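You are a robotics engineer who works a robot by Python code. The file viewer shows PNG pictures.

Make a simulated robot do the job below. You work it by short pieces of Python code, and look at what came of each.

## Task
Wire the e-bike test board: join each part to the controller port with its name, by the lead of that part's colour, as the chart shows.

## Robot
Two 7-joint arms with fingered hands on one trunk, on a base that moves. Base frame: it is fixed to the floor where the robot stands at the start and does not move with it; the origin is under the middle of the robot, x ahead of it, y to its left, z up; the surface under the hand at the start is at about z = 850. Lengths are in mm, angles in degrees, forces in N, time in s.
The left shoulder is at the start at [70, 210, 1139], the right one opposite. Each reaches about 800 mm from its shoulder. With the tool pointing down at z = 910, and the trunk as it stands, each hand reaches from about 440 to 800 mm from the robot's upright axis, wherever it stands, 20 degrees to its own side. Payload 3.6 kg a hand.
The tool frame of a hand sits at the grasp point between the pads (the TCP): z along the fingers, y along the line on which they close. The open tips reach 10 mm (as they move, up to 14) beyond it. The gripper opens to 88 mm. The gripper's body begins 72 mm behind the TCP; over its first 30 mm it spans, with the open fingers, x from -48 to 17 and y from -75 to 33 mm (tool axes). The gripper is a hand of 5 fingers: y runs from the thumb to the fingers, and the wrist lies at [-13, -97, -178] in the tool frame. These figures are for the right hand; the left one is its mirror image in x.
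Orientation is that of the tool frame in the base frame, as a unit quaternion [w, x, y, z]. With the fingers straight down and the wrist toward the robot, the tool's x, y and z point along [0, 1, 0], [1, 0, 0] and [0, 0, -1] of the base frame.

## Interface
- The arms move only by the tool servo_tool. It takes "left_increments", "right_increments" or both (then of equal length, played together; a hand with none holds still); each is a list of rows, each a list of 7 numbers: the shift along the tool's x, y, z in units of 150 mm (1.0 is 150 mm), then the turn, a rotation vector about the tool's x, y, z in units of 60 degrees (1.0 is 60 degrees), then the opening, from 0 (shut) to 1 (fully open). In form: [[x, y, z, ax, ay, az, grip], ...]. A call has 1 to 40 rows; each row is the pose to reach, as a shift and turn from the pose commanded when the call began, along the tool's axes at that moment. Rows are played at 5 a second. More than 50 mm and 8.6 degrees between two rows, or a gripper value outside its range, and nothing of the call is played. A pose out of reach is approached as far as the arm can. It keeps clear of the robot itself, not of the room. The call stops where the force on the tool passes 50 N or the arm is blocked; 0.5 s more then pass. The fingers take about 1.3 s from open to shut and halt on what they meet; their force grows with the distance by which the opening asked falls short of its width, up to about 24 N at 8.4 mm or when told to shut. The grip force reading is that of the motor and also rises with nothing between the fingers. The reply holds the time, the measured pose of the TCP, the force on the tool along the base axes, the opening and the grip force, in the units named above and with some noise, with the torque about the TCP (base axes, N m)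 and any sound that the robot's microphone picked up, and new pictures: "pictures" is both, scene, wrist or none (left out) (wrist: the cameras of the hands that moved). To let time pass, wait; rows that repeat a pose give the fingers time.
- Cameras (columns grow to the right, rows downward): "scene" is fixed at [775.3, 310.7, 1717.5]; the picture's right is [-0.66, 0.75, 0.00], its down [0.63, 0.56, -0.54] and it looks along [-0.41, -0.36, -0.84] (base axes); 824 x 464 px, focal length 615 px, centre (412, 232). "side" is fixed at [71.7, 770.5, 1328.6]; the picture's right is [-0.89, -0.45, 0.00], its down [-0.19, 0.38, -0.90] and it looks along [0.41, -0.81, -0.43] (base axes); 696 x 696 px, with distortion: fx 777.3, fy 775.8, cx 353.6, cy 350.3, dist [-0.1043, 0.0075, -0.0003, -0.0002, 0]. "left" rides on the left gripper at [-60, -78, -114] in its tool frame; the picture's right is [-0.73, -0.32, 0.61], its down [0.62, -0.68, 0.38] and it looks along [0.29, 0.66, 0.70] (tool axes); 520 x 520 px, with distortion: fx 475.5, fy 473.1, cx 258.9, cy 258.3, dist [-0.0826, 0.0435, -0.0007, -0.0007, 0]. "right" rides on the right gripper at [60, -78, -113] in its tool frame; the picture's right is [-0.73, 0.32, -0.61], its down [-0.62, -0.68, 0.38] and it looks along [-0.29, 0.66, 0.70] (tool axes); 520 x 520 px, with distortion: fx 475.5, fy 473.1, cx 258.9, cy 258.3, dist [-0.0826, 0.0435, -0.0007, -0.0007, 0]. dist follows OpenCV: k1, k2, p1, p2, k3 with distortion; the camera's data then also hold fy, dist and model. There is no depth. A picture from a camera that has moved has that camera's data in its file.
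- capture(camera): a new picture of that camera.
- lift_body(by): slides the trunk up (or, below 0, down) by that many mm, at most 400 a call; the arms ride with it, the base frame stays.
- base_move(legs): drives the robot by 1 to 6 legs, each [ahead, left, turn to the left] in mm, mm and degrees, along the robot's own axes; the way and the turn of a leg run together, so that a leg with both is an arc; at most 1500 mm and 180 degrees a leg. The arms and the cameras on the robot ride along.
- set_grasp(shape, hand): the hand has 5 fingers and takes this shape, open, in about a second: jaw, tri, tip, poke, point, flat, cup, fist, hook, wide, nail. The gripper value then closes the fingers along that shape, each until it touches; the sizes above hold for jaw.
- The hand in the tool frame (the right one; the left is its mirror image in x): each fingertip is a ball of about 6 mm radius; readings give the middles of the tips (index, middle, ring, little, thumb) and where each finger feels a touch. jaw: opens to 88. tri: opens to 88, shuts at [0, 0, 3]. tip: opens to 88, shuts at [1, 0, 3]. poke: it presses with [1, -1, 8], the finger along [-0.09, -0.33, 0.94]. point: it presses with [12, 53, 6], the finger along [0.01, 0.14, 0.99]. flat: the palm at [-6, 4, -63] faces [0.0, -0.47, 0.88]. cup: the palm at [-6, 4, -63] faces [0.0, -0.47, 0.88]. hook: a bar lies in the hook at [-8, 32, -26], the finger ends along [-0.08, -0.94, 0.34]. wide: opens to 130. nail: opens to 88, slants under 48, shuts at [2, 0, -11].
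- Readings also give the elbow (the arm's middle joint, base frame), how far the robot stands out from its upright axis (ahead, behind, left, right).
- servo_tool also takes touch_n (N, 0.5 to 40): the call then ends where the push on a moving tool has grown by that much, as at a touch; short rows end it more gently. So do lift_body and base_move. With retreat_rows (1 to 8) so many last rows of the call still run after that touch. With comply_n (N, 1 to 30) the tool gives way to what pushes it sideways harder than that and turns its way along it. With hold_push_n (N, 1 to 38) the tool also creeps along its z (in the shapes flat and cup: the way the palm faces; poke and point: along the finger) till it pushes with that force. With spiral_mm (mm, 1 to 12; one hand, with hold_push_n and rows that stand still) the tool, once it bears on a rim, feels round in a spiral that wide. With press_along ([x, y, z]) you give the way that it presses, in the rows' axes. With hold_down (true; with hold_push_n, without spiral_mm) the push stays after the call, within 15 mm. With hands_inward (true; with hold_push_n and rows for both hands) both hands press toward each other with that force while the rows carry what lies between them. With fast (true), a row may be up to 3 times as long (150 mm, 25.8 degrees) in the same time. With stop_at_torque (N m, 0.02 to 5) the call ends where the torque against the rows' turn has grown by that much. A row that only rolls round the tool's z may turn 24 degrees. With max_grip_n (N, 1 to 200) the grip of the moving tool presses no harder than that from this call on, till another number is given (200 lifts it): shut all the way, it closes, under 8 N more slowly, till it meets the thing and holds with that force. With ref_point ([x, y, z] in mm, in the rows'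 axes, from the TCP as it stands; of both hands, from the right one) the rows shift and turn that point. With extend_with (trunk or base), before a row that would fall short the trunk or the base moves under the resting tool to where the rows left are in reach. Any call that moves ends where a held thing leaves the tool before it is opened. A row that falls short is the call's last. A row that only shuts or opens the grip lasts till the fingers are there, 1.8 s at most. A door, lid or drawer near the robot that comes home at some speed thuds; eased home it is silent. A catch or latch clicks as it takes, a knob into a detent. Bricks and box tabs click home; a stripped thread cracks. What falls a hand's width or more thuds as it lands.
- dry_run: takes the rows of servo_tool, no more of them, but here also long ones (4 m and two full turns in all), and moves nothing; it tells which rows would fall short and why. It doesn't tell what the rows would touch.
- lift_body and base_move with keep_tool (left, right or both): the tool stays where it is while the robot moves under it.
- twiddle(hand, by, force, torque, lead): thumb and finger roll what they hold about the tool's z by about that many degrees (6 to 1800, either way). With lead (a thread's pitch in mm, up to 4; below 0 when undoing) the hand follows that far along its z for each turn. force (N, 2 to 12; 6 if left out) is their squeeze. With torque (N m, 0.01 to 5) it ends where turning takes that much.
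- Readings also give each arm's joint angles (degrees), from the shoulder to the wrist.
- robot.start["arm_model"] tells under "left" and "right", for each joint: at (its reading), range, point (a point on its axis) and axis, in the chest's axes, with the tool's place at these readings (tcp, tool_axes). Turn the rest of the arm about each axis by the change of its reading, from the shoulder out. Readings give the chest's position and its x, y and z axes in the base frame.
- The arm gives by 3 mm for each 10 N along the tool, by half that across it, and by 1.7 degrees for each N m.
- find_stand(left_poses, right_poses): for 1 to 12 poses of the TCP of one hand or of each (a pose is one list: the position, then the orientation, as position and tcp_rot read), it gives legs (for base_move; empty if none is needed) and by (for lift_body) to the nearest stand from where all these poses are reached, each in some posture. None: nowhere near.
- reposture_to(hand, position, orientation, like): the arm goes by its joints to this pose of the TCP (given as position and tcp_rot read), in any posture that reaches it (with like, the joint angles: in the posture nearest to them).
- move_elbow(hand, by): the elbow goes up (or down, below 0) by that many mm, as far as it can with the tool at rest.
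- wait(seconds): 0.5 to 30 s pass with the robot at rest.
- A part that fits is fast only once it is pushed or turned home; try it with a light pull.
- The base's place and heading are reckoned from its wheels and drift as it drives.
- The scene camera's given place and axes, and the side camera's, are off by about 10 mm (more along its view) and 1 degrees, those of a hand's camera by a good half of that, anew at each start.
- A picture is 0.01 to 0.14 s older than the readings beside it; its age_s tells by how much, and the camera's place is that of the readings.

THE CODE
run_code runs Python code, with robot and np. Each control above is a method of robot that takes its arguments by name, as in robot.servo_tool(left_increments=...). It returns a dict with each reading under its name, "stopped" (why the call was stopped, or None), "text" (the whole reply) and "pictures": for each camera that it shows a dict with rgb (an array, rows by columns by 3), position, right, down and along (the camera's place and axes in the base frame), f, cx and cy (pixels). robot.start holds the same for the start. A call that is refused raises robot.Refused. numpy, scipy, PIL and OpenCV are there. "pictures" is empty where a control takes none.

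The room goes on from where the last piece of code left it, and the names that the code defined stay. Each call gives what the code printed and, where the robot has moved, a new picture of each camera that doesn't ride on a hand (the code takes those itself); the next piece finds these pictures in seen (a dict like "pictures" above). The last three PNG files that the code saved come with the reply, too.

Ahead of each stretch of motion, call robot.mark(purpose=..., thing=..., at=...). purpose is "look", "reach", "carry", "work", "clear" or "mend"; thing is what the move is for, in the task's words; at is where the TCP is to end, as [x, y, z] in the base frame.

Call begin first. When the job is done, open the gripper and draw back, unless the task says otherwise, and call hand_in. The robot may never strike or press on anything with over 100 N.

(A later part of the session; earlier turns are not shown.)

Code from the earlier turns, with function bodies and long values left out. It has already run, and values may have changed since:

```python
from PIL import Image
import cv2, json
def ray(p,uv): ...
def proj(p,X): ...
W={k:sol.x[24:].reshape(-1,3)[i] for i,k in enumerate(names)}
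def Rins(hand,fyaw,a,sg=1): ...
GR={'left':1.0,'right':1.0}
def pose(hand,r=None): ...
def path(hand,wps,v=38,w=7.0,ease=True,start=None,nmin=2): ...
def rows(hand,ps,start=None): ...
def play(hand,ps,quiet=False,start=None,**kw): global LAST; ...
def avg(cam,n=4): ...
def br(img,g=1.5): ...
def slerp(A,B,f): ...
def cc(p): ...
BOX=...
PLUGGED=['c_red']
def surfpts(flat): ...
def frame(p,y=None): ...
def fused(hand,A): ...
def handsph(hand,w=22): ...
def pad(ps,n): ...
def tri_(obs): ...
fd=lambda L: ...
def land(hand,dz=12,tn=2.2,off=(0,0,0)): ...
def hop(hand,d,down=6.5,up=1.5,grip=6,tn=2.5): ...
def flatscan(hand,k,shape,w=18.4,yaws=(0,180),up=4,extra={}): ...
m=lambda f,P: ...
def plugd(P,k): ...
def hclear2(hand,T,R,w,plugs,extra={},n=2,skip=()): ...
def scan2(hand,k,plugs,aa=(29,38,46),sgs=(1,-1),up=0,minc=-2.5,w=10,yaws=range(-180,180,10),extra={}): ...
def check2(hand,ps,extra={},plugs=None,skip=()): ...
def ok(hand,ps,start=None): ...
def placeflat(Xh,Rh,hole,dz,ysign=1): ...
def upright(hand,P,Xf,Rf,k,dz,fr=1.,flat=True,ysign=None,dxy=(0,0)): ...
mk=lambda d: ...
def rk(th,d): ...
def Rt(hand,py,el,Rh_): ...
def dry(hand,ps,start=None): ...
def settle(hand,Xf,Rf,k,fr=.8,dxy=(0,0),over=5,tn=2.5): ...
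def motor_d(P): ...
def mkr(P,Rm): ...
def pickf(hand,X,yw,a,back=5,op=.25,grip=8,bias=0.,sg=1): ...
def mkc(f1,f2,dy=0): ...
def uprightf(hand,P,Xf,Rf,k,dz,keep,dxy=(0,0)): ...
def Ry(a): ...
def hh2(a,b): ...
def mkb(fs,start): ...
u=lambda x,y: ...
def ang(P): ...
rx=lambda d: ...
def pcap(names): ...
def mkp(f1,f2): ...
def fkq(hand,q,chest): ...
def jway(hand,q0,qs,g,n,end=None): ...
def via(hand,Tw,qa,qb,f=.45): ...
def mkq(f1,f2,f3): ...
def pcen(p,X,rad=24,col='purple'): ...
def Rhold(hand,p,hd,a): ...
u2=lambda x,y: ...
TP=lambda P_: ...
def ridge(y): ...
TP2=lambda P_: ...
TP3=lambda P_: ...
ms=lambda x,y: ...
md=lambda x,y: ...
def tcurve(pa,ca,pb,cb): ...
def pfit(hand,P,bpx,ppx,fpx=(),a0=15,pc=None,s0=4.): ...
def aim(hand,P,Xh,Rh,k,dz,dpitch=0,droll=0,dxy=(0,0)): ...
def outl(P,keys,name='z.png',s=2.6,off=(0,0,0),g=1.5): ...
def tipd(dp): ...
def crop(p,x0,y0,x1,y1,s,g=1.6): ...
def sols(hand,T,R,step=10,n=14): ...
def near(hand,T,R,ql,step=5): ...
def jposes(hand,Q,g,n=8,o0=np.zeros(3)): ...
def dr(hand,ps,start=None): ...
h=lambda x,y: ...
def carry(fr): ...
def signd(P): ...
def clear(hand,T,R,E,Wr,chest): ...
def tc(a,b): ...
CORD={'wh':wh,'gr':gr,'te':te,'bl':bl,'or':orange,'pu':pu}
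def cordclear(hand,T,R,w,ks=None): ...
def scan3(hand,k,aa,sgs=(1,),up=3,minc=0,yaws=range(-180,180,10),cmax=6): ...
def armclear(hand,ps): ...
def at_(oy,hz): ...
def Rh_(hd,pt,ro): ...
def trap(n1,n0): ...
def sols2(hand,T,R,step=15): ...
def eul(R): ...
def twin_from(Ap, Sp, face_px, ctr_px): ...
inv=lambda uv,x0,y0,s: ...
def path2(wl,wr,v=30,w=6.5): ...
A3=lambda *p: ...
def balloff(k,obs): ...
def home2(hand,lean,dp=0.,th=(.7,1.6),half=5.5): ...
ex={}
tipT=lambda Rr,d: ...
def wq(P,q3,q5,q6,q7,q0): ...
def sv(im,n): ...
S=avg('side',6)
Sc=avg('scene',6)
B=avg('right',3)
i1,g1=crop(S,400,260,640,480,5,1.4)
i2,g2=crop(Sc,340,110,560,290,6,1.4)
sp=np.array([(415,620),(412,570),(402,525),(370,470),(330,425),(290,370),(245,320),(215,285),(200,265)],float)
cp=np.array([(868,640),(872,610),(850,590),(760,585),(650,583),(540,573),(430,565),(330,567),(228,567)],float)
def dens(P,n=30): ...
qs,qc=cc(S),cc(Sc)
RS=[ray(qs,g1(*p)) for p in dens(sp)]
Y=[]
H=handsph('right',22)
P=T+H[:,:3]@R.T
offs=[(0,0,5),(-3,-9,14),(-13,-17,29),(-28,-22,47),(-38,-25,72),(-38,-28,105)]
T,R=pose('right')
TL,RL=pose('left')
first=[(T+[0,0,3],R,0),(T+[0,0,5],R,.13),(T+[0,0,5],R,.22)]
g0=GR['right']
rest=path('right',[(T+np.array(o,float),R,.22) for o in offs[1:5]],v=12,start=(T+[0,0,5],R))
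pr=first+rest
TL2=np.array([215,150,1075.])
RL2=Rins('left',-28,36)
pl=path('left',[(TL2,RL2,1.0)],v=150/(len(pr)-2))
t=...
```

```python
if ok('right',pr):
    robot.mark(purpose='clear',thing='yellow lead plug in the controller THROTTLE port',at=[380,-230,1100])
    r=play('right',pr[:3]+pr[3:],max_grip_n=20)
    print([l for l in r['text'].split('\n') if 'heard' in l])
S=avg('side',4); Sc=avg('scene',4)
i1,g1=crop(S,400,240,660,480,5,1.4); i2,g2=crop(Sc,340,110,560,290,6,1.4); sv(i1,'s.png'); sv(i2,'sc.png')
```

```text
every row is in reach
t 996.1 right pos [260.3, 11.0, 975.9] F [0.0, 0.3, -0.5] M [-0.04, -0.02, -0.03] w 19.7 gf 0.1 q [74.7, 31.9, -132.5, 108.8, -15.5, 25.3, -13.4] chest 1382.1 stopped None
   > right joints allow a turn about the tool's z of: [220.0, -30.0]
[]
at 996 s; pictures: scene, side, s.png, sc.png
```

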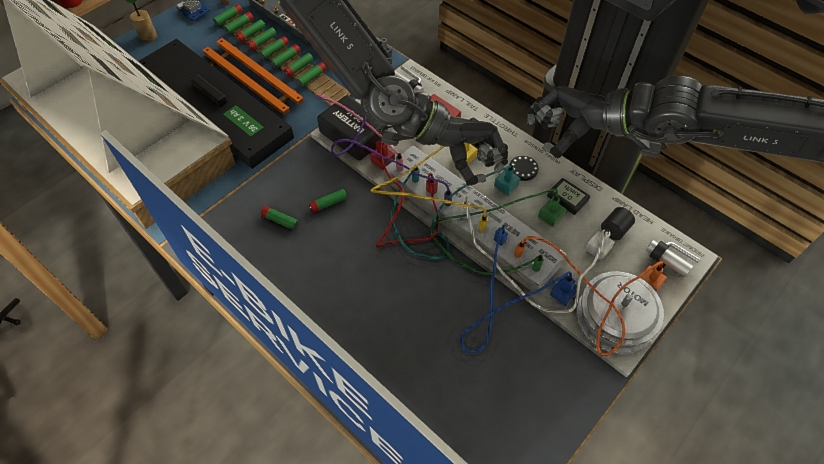

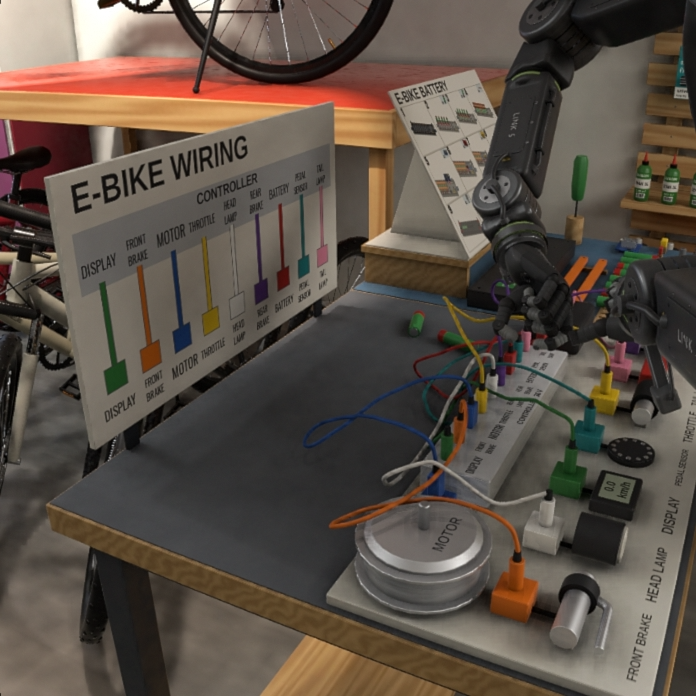

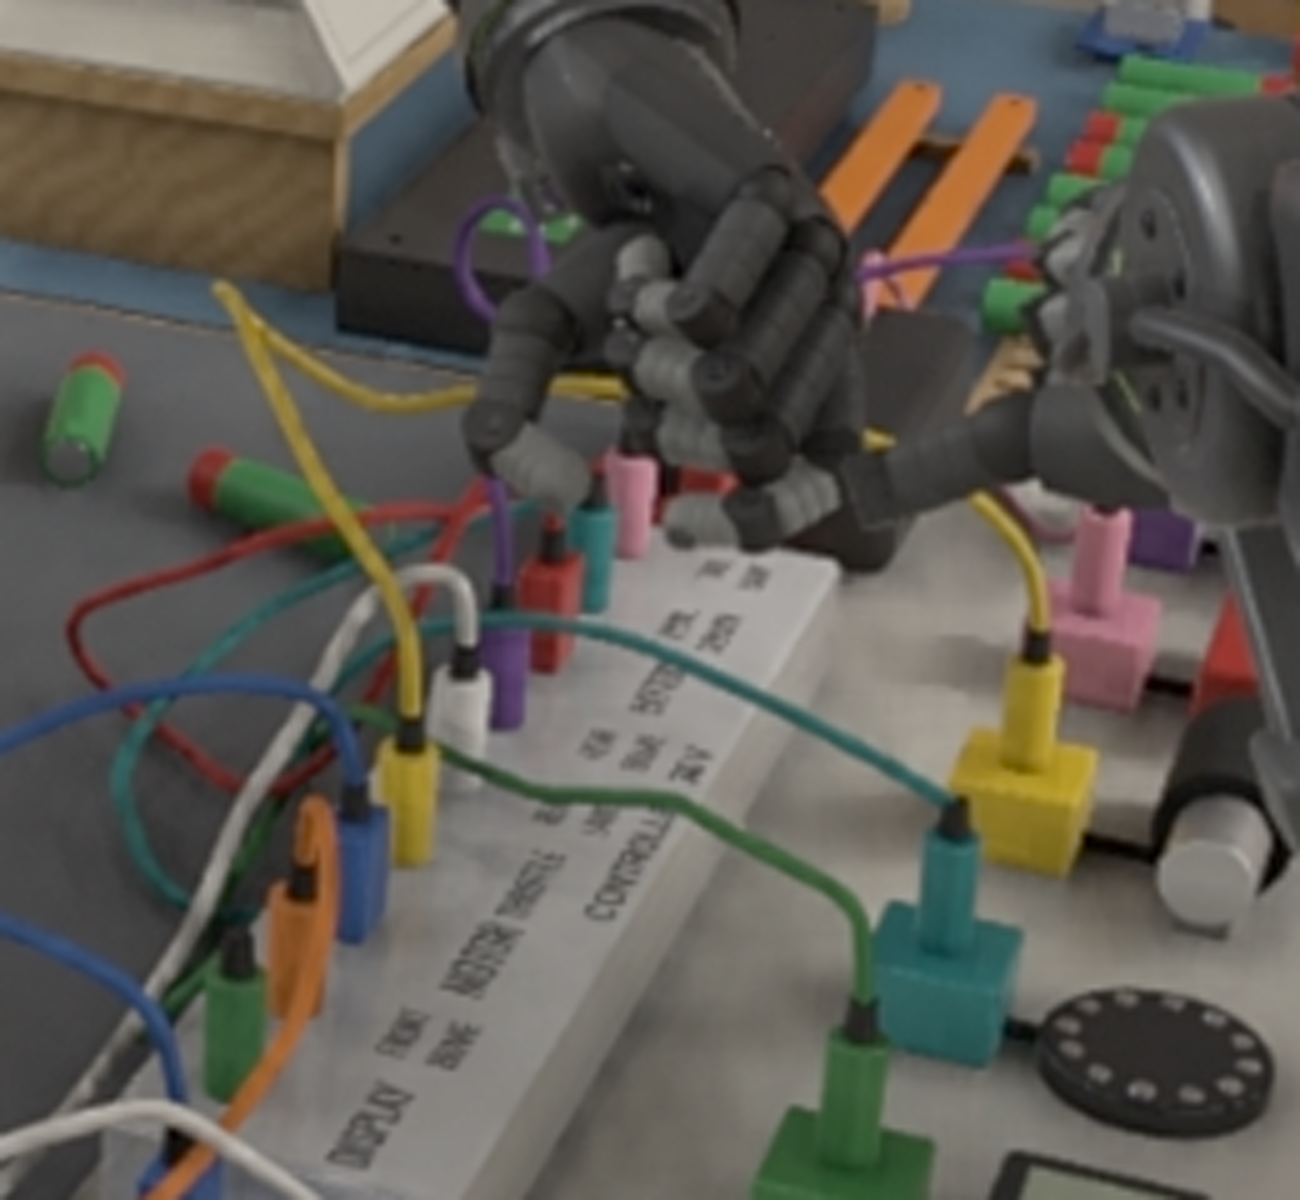

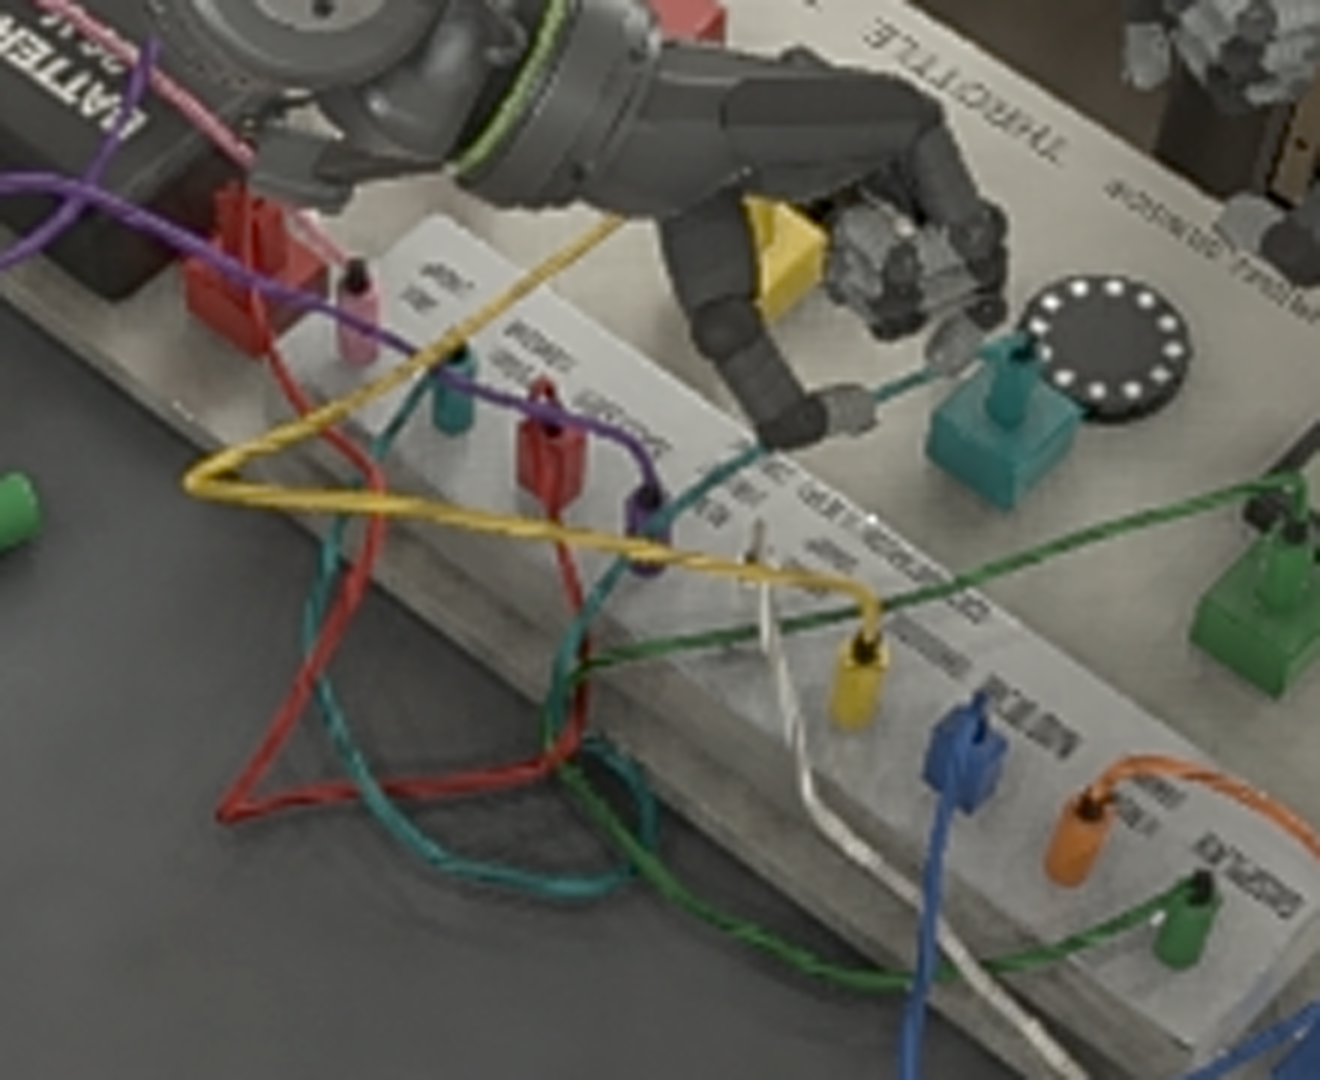

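```python
T,R=pose('right')
print({k:(np.round(v[0]).tolist(),np.round(v[1]).tolist()) for k,v in BOX.items()})
for Te,Re in (((400,-200,1100),Rins('right',60,40)),((390,-170,1100),Rins('right',55,40)),((420,-220,1090),Rins('right',45,40))):
    ps=path('right',[(T+[8,-8,50],R,.35),(np.array(Te,float),Re,1.)],v=30)
    check2('right',ps,{}); ok('right',ps)
    print([min(v[0] for v in cordclear('right',p_,R_,88*g).values()) for p_,R_,g in ps])
```

```text
{'mat': ([50, -900, 0], [655, 345, 850]), 'board': ([62, -343, 0], [330, 332, 860]), 'ctl': ([238, -174, 0], [313.0, 158.0, 896.0]), 'batt': ([238, -330, 0], [322, -232, 907]), 'motor': ([218, 212, 0], [326, 320, 906]), 'shaft': ([266, 260, 0], [278, 272, 932]), 'chart': ([645, -290, 850], [660, 285, 1180]), 'tail': ([112, -234, 0], [141, -167, 884]), 'thr': ([112, -135, 0], [145, -65, 890]), 'rb': ([95, -335, 0], [143, -255, 890]), 'fb': ([95, 240, 0], [143, 320, 890]), 'disp': ([100, 60, 0], [150, 115, 875]), 'pack': ([345, -800, 0], [455, -375, 890]), 'stand': ([458, -900, 850], [700, -387, 928]), 'p_purple': ([162.0, -309.0, 785.0], [192.0, -279.0, 885.0]), 'p_pink': ([162.0, -214.0, 785.0], [192.0, -184.0, 885.0]), 'p_yellow': ([162.0, -118.0, 785.0], [192.0, -88.0, 885.0]), 'p_teal': ([162.0, -23.0, 785.0], [192.0, 7.0, 885.0]), 'p_green': ([162.0, 72.0, 785.0], [192.0, 102.0, 885.0]), 'p_white': ([162.0, 168.0, 785.0], [192.0, 198.0, 885.0]), 'p_red': ([269.0, -219.0, 785.0], [299.0, -189.0, 885.0]), 'p_blue': ([269.0, 173.0, 785.0], [299.0, 203.0, 885.0]), 'p_orange': ([162.0, 263.0, 785.0], [192.0, 293.0, 885.0])}
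right 12 margin [33, 29, 28, 27, 28, 28, 30, 31, 27, 24, 22, 21]
  clear [((56.1, 'in_c_white', 12), 0), ((80.6, 'in_c_white', 12), 1), ((97.4, 'in_c_purple', 12), 2), ((106.5, 'in_c_purple', 0), 3)]
every row is in reach
[38, 57, 71, 79, 84, 89, 97, 109, 123, 128, 127, 128]
right 11 margin [33, 29, 27, 26, 26, 26, 27, 28, 30, 31, 32]
  clear [((56.1, 'in_c_white', 12), 0), ((80.7, 'in_c_white', 12), 1), ((98.2, 'in_c_purple', 12), 2), ((108.4, 'in_c_purple', 0), 3)]
every row is in reach
[38, 57, 71, 81, 87, 94, 102, 114, 127, 139, 142]
right 13 margin [33, 29, 27, 27, 27, 27, 28, 29, 31, 33, 33, 32, 32]
  clear [((55.9, 'in_c_white', 12), 0), ((80.0, 'in_c_white', 12), 1), ((95.7, 'in_c_purple', 12), 2), ((103.1, 'in_c_purple', 0), 3)]
every row is in reach
[38, 56, 69, 74, 77, 83, 89, 98, 110, 119, 117, 118, 120]
at 996 s; pictures: scene, side
```

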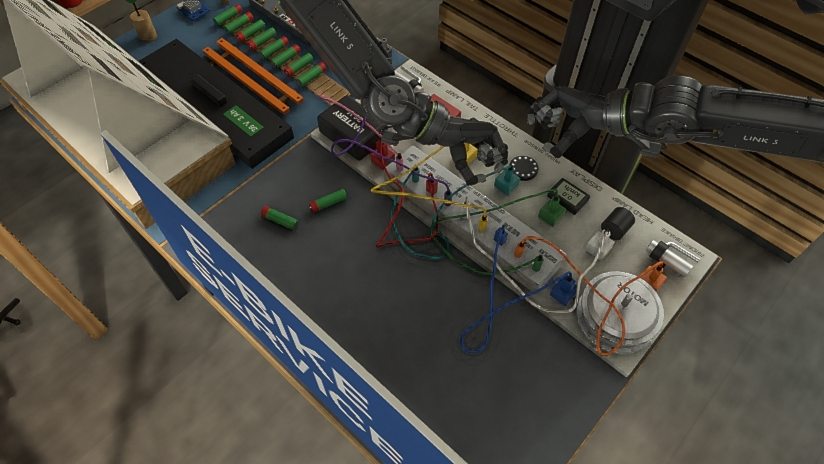

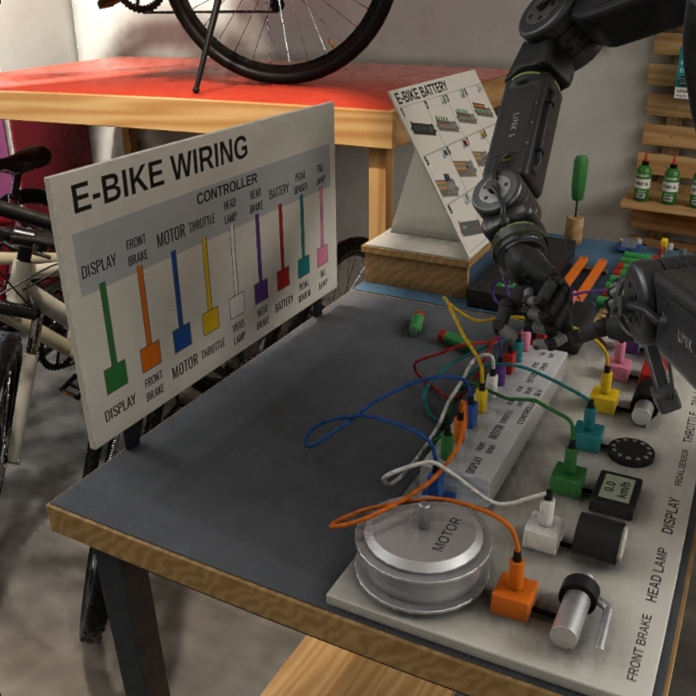

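```python
T,R=pose('right')
ps=path('right',[(T+[8,-8,50],R,.35),(np.array([390,-170,1100.]),Rins('right',55,40),1.)],v=30)
robot.mark(purpose='clear',thing='the wired test board',at=[390,-170,1100])
r=play('right',ps); print([l for l in r['text'].split('\n') if 'heard' in l])
S=avg('side',10); Sc=avg('scene',10); A=avg('left',4)
sv(crop(S,300,260,696,660,4,1.4)[0],'s.png'); sv(crop(Sc,300,50,730,390,4,1.4)[0],'sc.png')
```

```text
t 999.5 right pos [389.8, -170.7, 1100.9] F [0.3, -0.2, 0.1] M [0.01, 0.02, -0.09] w 81.9 gf 0.1 q [91.7, 69.8, -123.3, 112.2, -28.2, 46.3, 13.8] chest 1384.0 stopped None
   > right joints allow a turn about the tool's z of: [170.0, -120.0]
[]
at 1001 s; pictures: scene, side, s.png, sc.png
```

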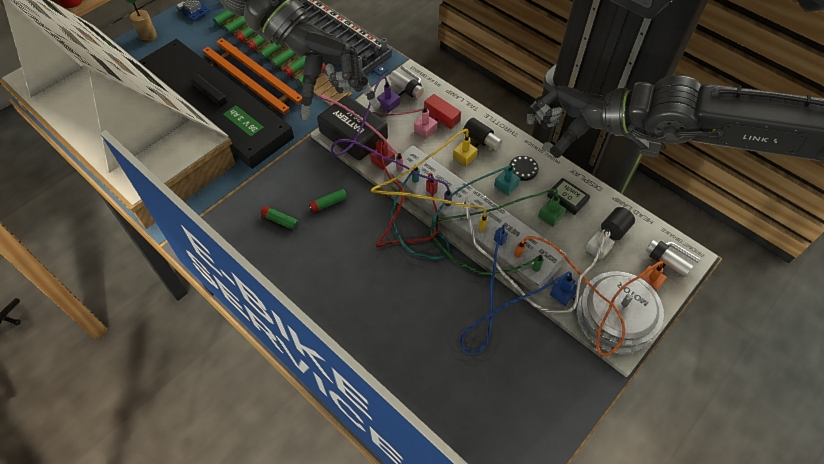

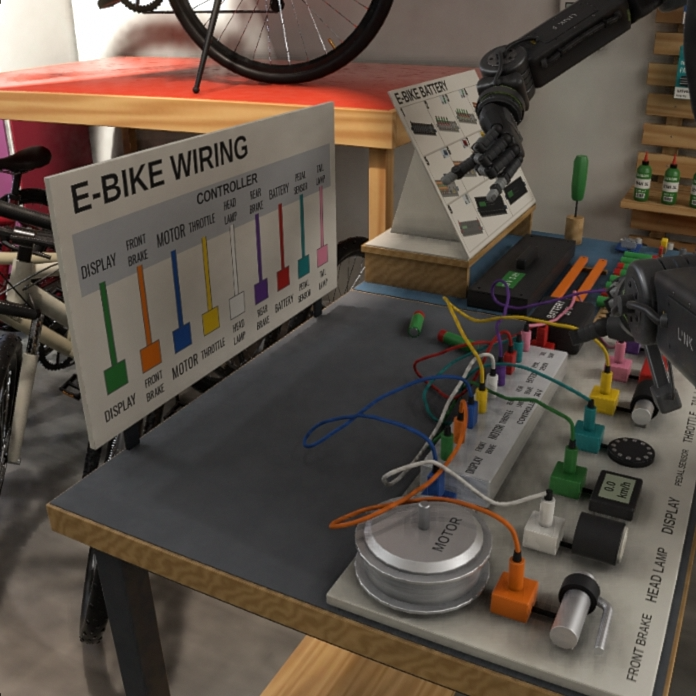

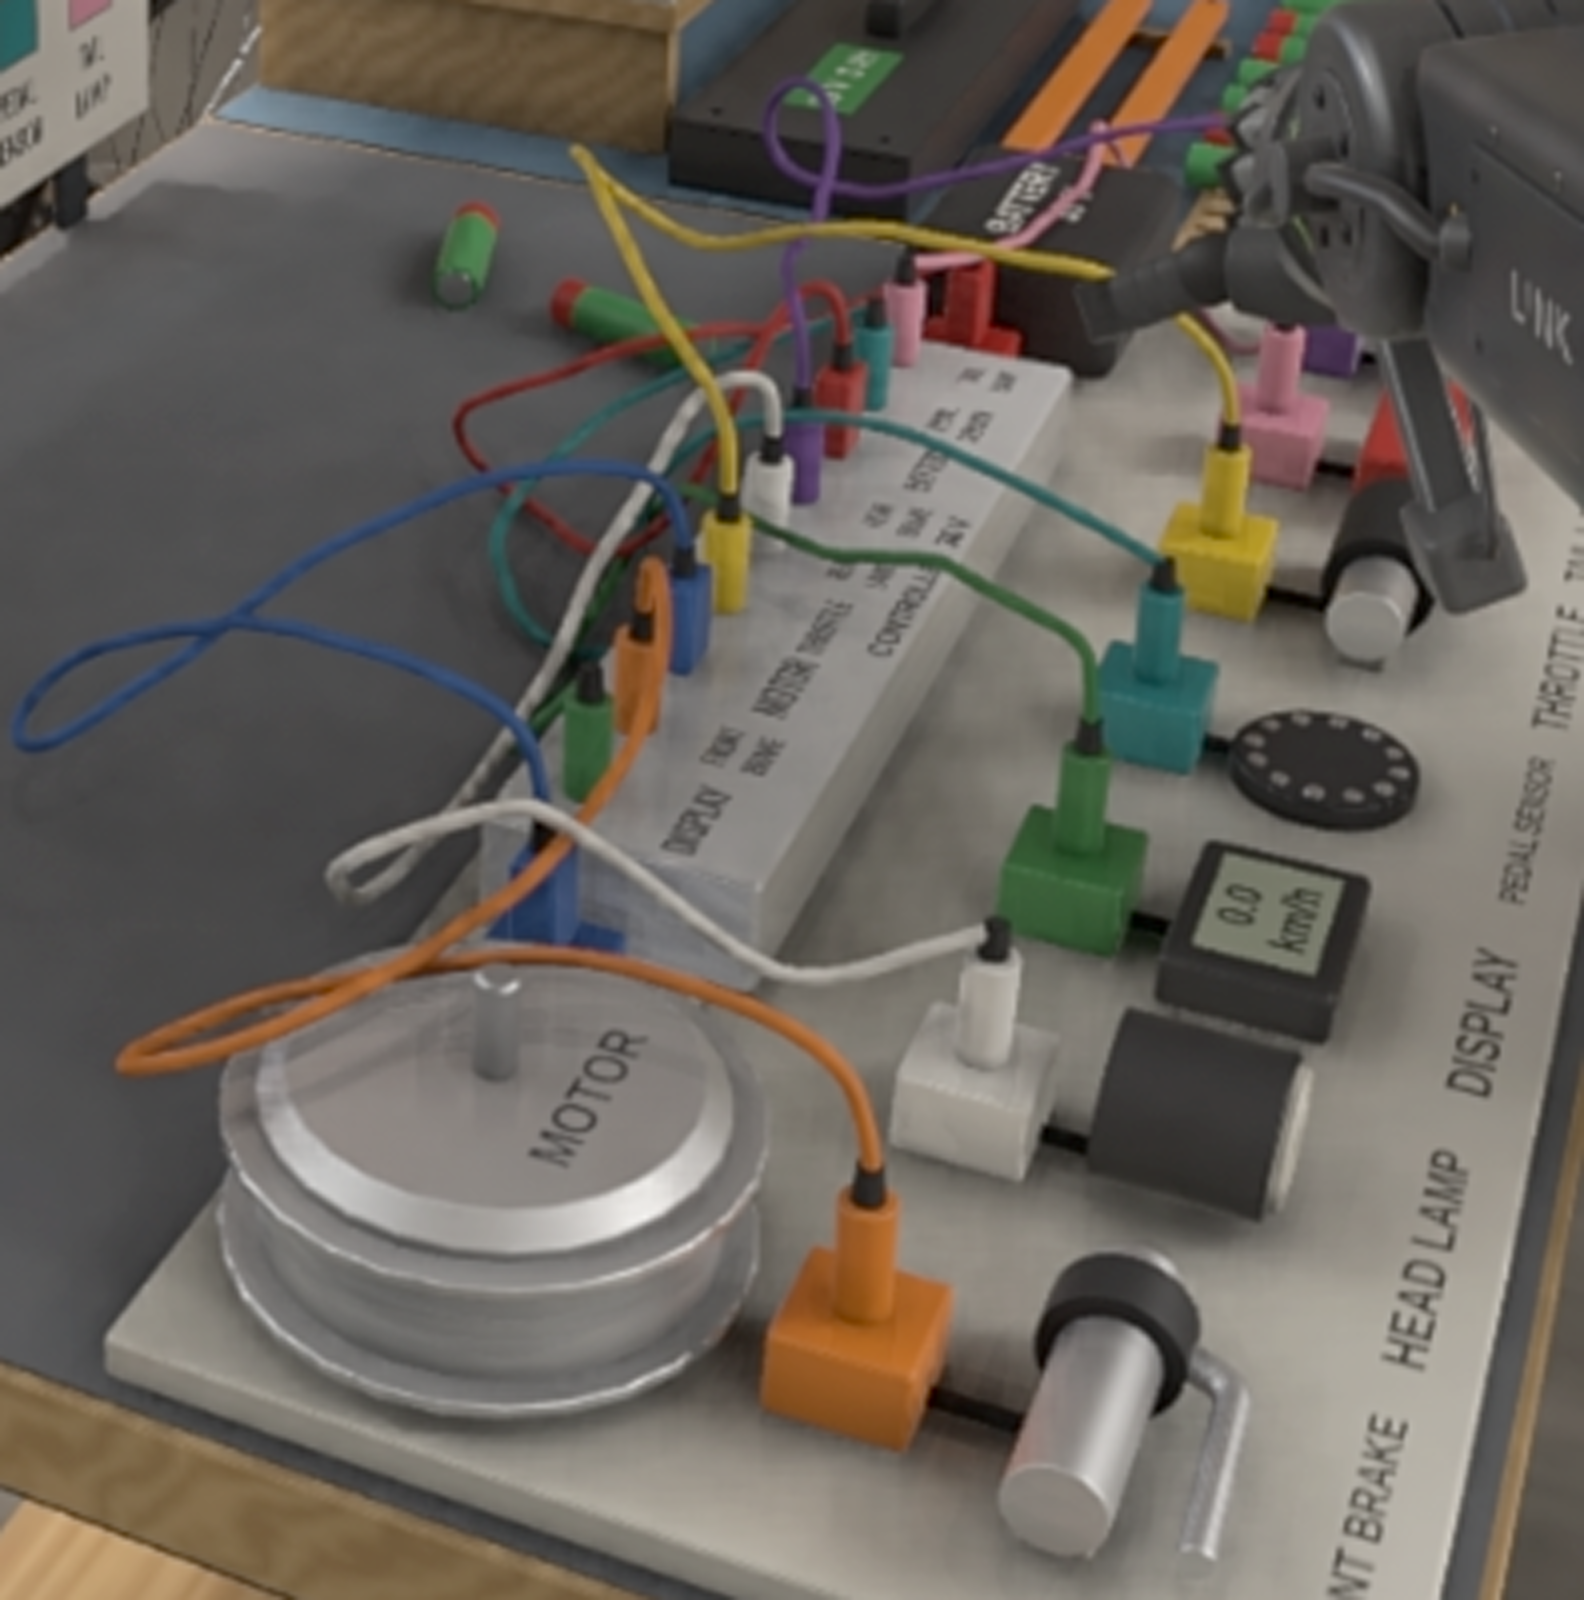

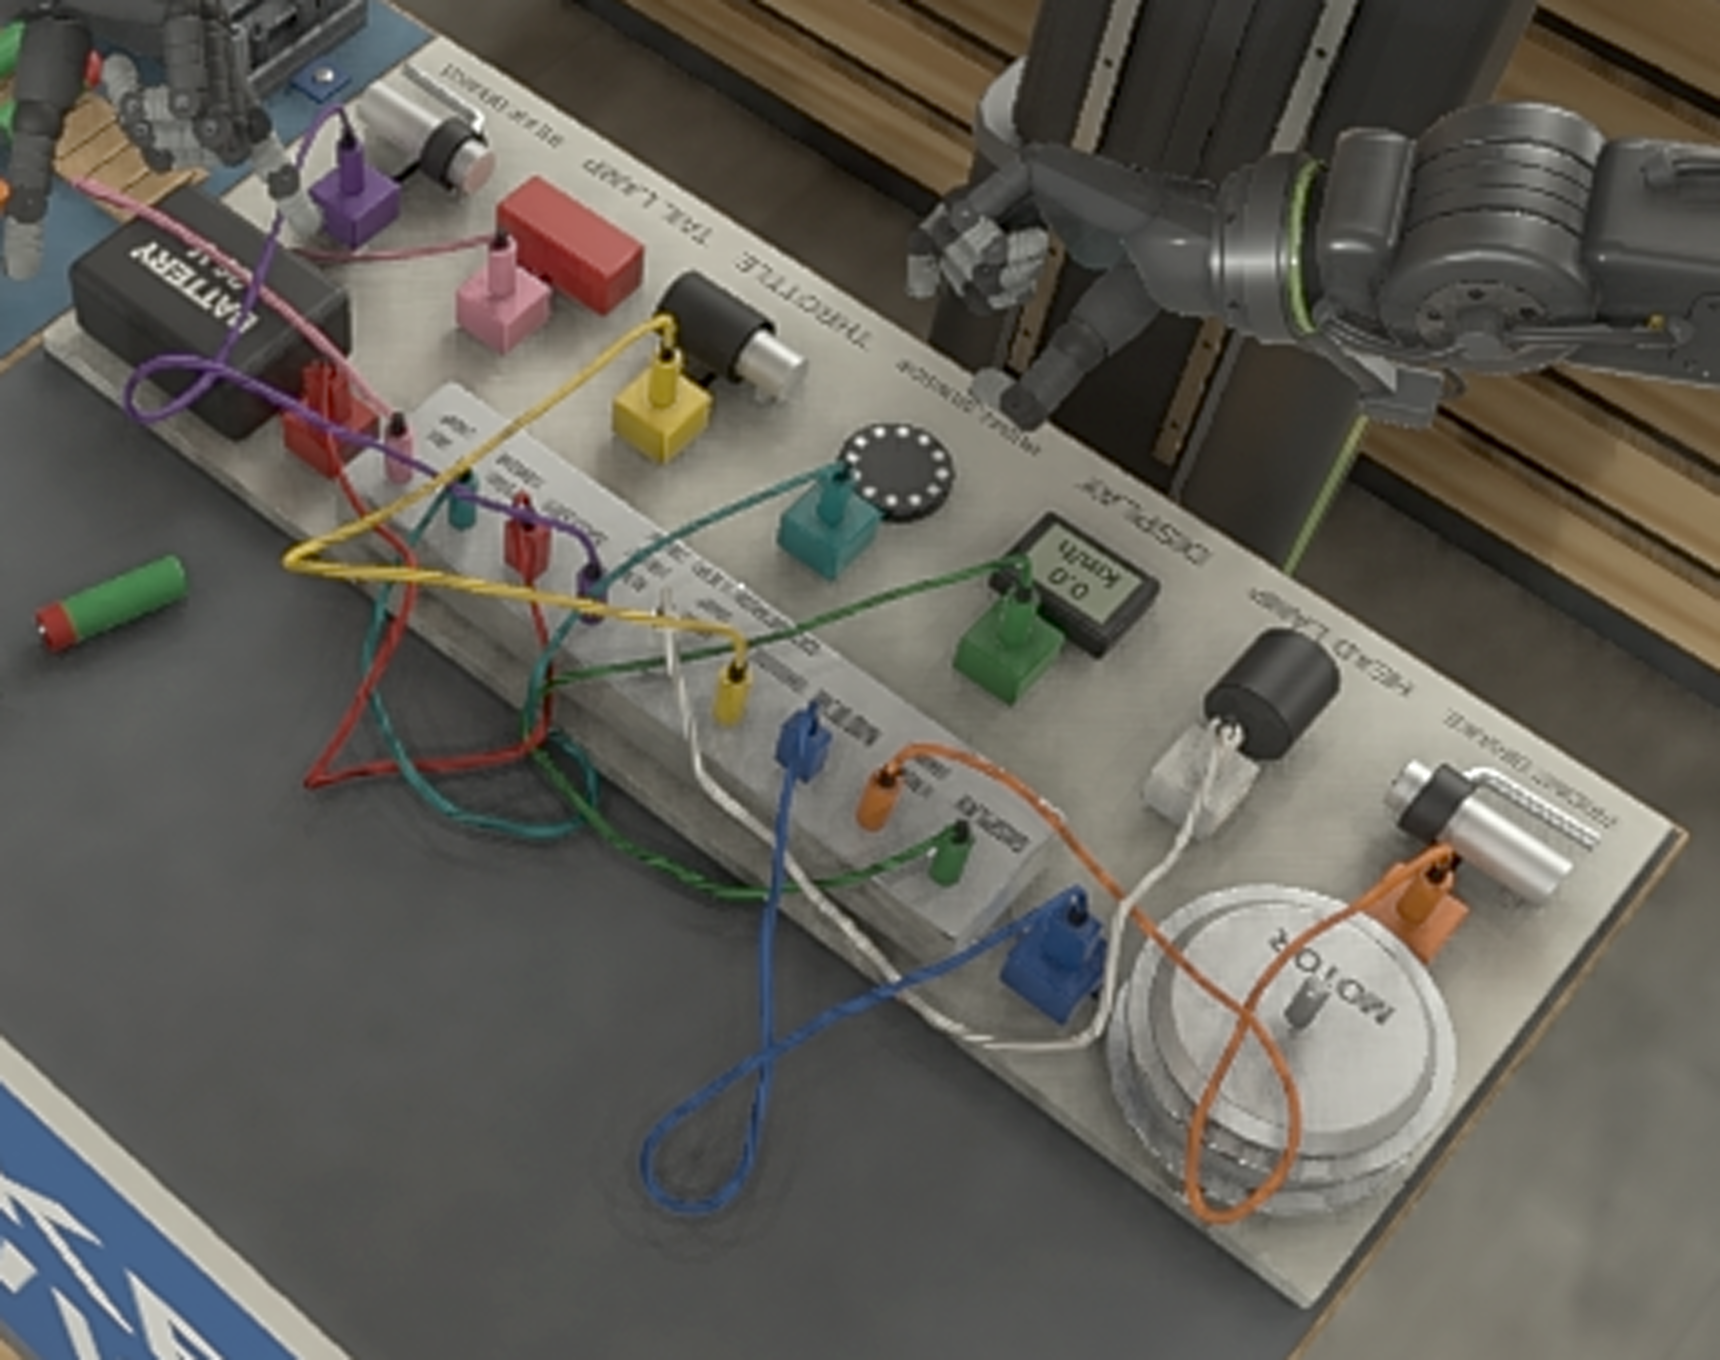

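```python
def tile(p,k,n=300,half=26):
    q=cc(p); C=W[k]+[0,0,16]; kk=p['f']/np.linalg.norm(C-q['position']); c=proj(q,C); s=n/(2*half*kk)
    M=np.array([[s,0,n/2-s*c[0]],[0,s,n/2-s*c[1]]]); im=cv2.warpAffine(br(p['rgb'],1.5),M,(n,n),flags=cv2.INTER_CUBIC)
    flat=k[2:] in('red','blue'); Pw=W[k]+[0,0,14.3]+surfpts(flat)@frame(np.array([0,0,-1.]),np.array([0,1.,0])).T
    uv=proj(q,Pw)@M[:,:2].T+M[:,2]
    cv2.polylines(im,[np.round(cv2.convexHull(uv.astype(np.float32))[:,0]*16).astype(np.int32)],True,(0,255,255),1,cv2.LINE_AA,4)
    cv2.putText(im,k,(4,16),0,.55,(255,255,255),1); return im
cols=['green','orange','blue','yellow','white','purple','red','teal','pink']; ks=['c_'+c for c in cols]+['p_'+c for c in cols]
for nm,p in (('vs.png',S),('vc.png',Sc)):
    t=[tile(p,k) for k in ks]; Image.fromarray(np.vstack([np.hstack(t[i:i+6]) for i in (0,6,12)])).save(nm)
Image.fromarray(br(A['rgb'],1.6)).crop((200,60,520,520)).resize((1120,1610),Image.LANCZOS).save('a.png')
```

```text
at 1001 s; pictures: vs.png, vc.png, a.png
```

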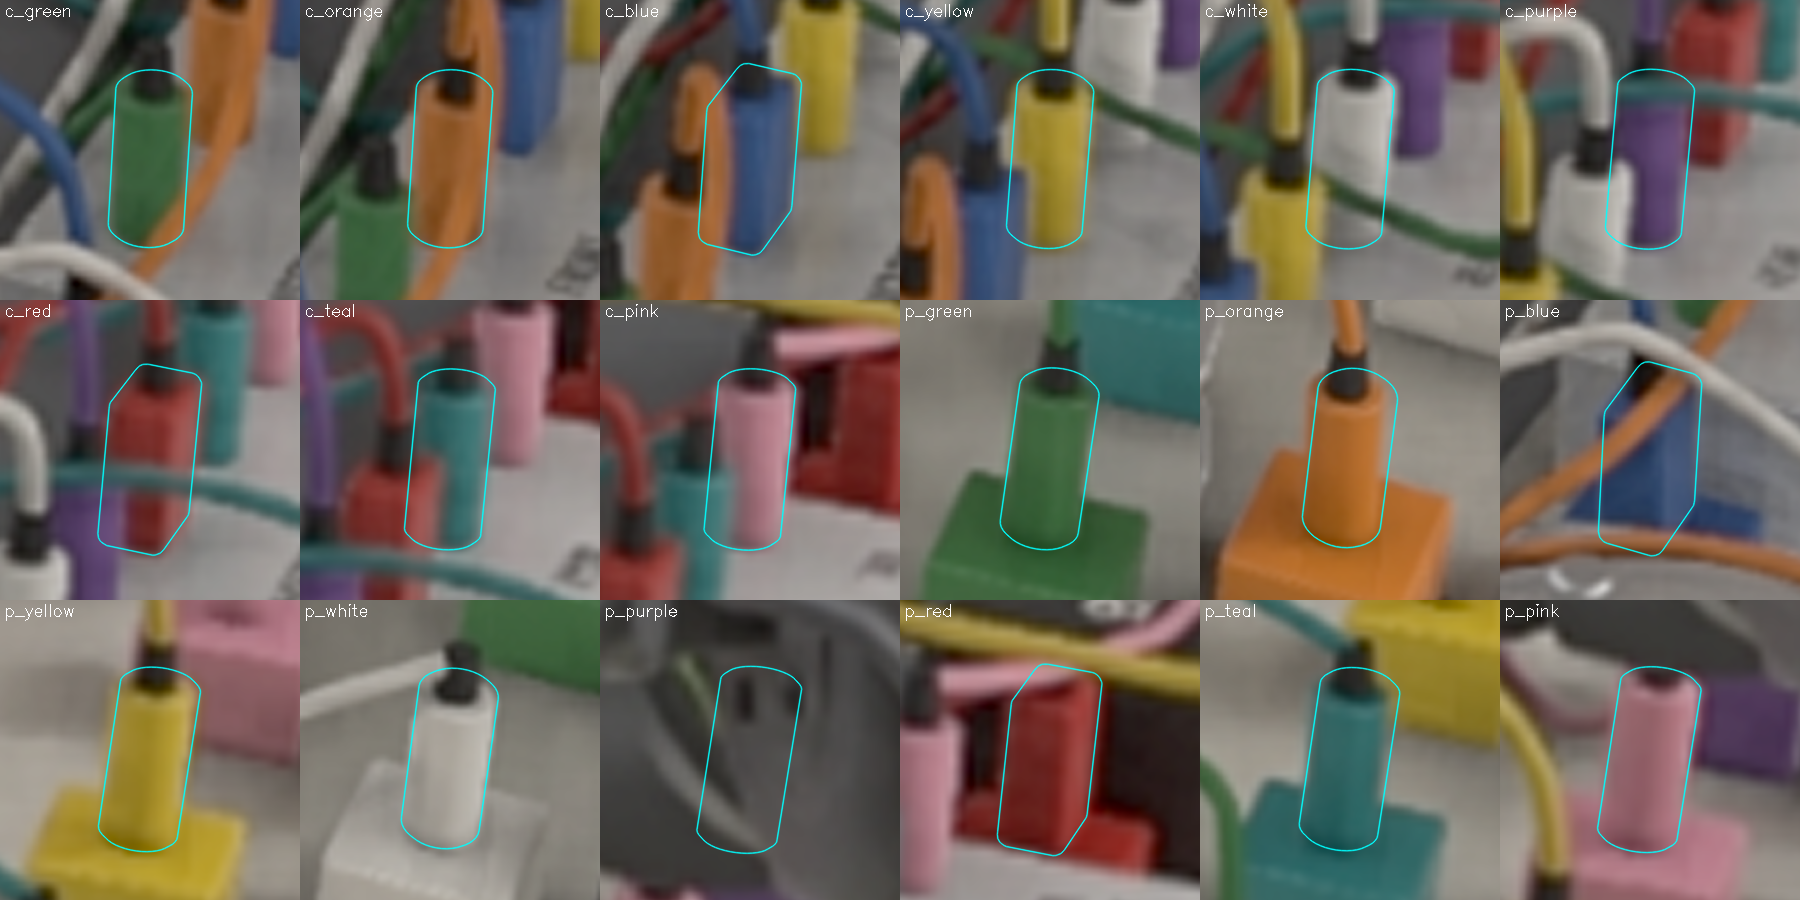

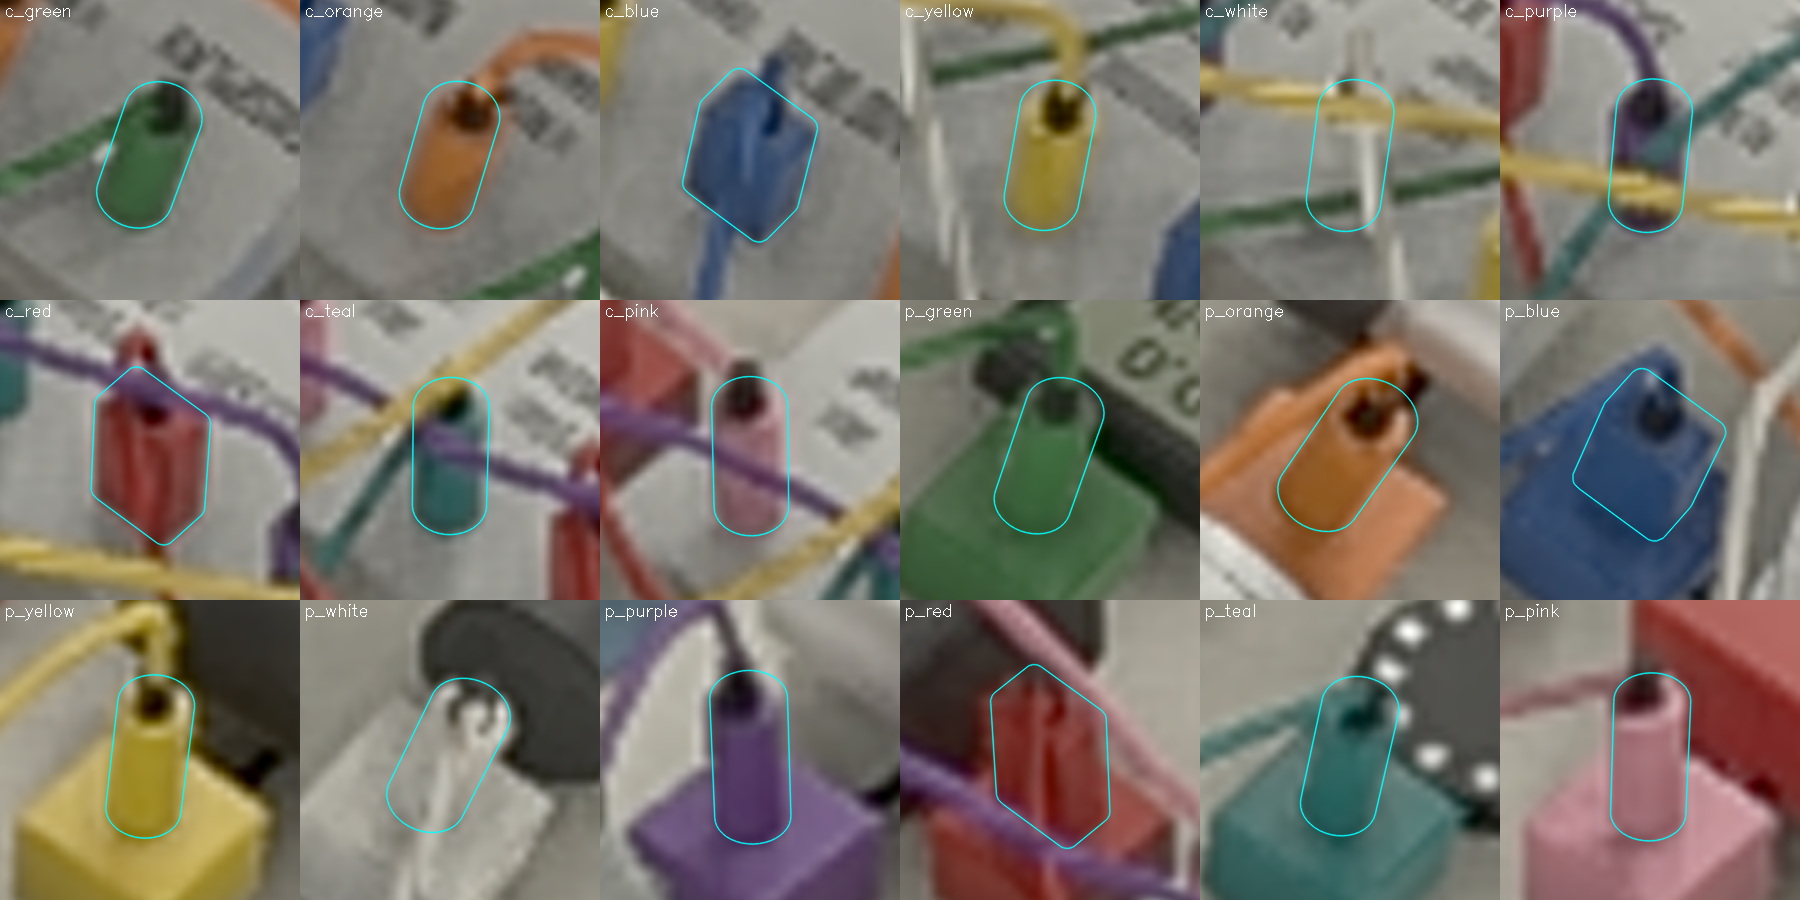

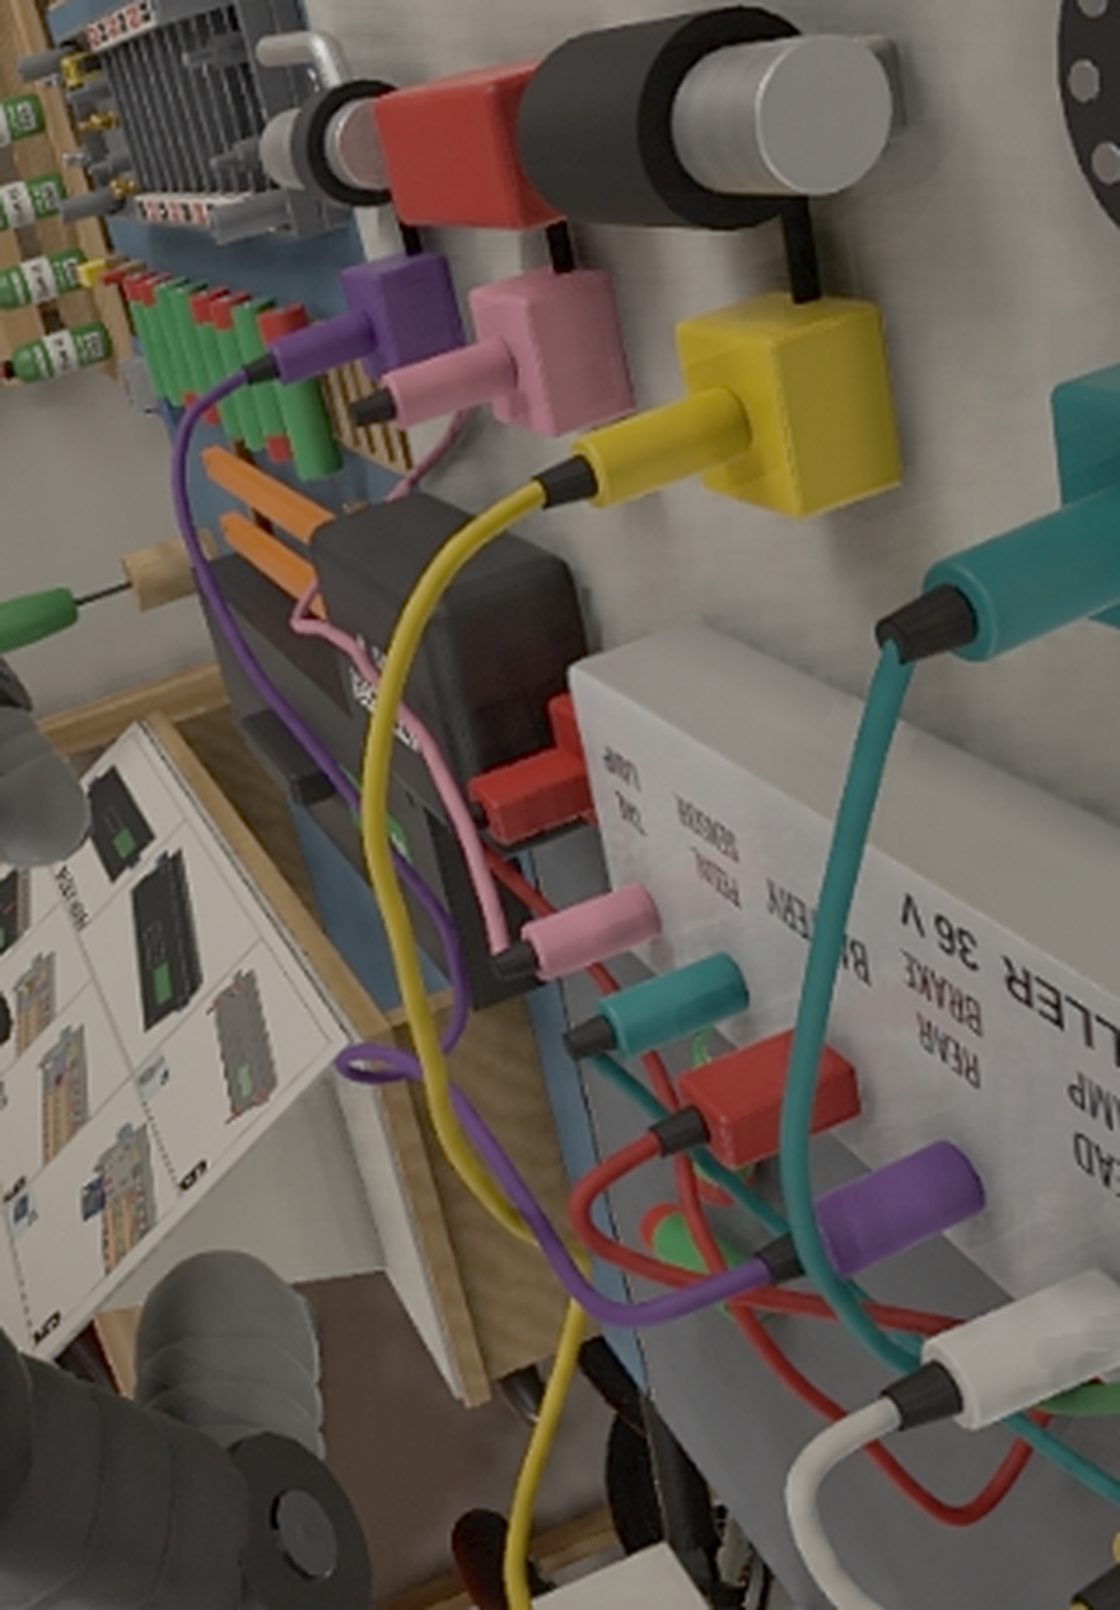

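```python
p0=robot.start['pictures']
a0=p0['scene']['rgb']; a1=Sc['rgb']
Image.fromarray(np.vstack([cv2.resize(br(x,1.3),None,fx=2,fy=2,interpolation=cv2.INTER_CUBIC) for x in (a0,a1)])).save('cmp.png')
TL,RL=pose('left')
for Te,Re in (((340,170,1100),Rins('left',-35,36)),((370,170,1100),Rins('left',-45,38)),((390,170,1100),Rins('left',-55,40))):
    ps=path('left',[(TL+[60,30,22],slerp(RL,Re,.25),.65),(np.array(Te,float),Re,1.)],v=30)
    check2('left',ps,{}); ok('left',ps)
    print([min(v[0] for v in cordclear('left',p_,R_,88*g).values()) for p_,R_,g in ps])
```

```text
left 10 margin [5, 4, 3, 3, 3, 4, 6, 8, 11, 12]
  clear [((93.7, 'in_p_teal', 0), 0), ((103.4, 'in_p_teal', 3), 1), ((110.2, 'in_c_orange', 13), 2), ((113.6, 'in_c_orange', 12), 3)]
every row is in reach
[73, 81, 88, 89, 96, 108, 118, 127, 135, 139]
left 10 margin [5, 4, 4, 4, 6, 9, 12, 17, 20, 22]
  clear [((94.1, 'in_p_teal', 0), 0), ((104.8, 'in_p_teal', 3), 1), ((109.3, 'in_c_orange', 12), 2), ((113.8, 'in_c_orange', 12), 3)]
every row is in reach
[73, 83, 87, 89, 99, 112, 117, 129, 138, 143]
left 11 margin [5, 4, 4, 5, 7, 11, 15, 19, 25, 30, 31]
  clear [((93.9, 'in_p_teal', 0), 0), ((103.9, 'in_p_teal', 3), 1), ((108.8, 'in_c_orange', 13), 2), ((111.3, 'in_c_orange', 12), 3)]
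every row is in reach
[73, 82, 86, 87, 95, 109, 112, 121, 132, 142, 147]
at 1004 s; pictures: scene, side, cmp.png
```

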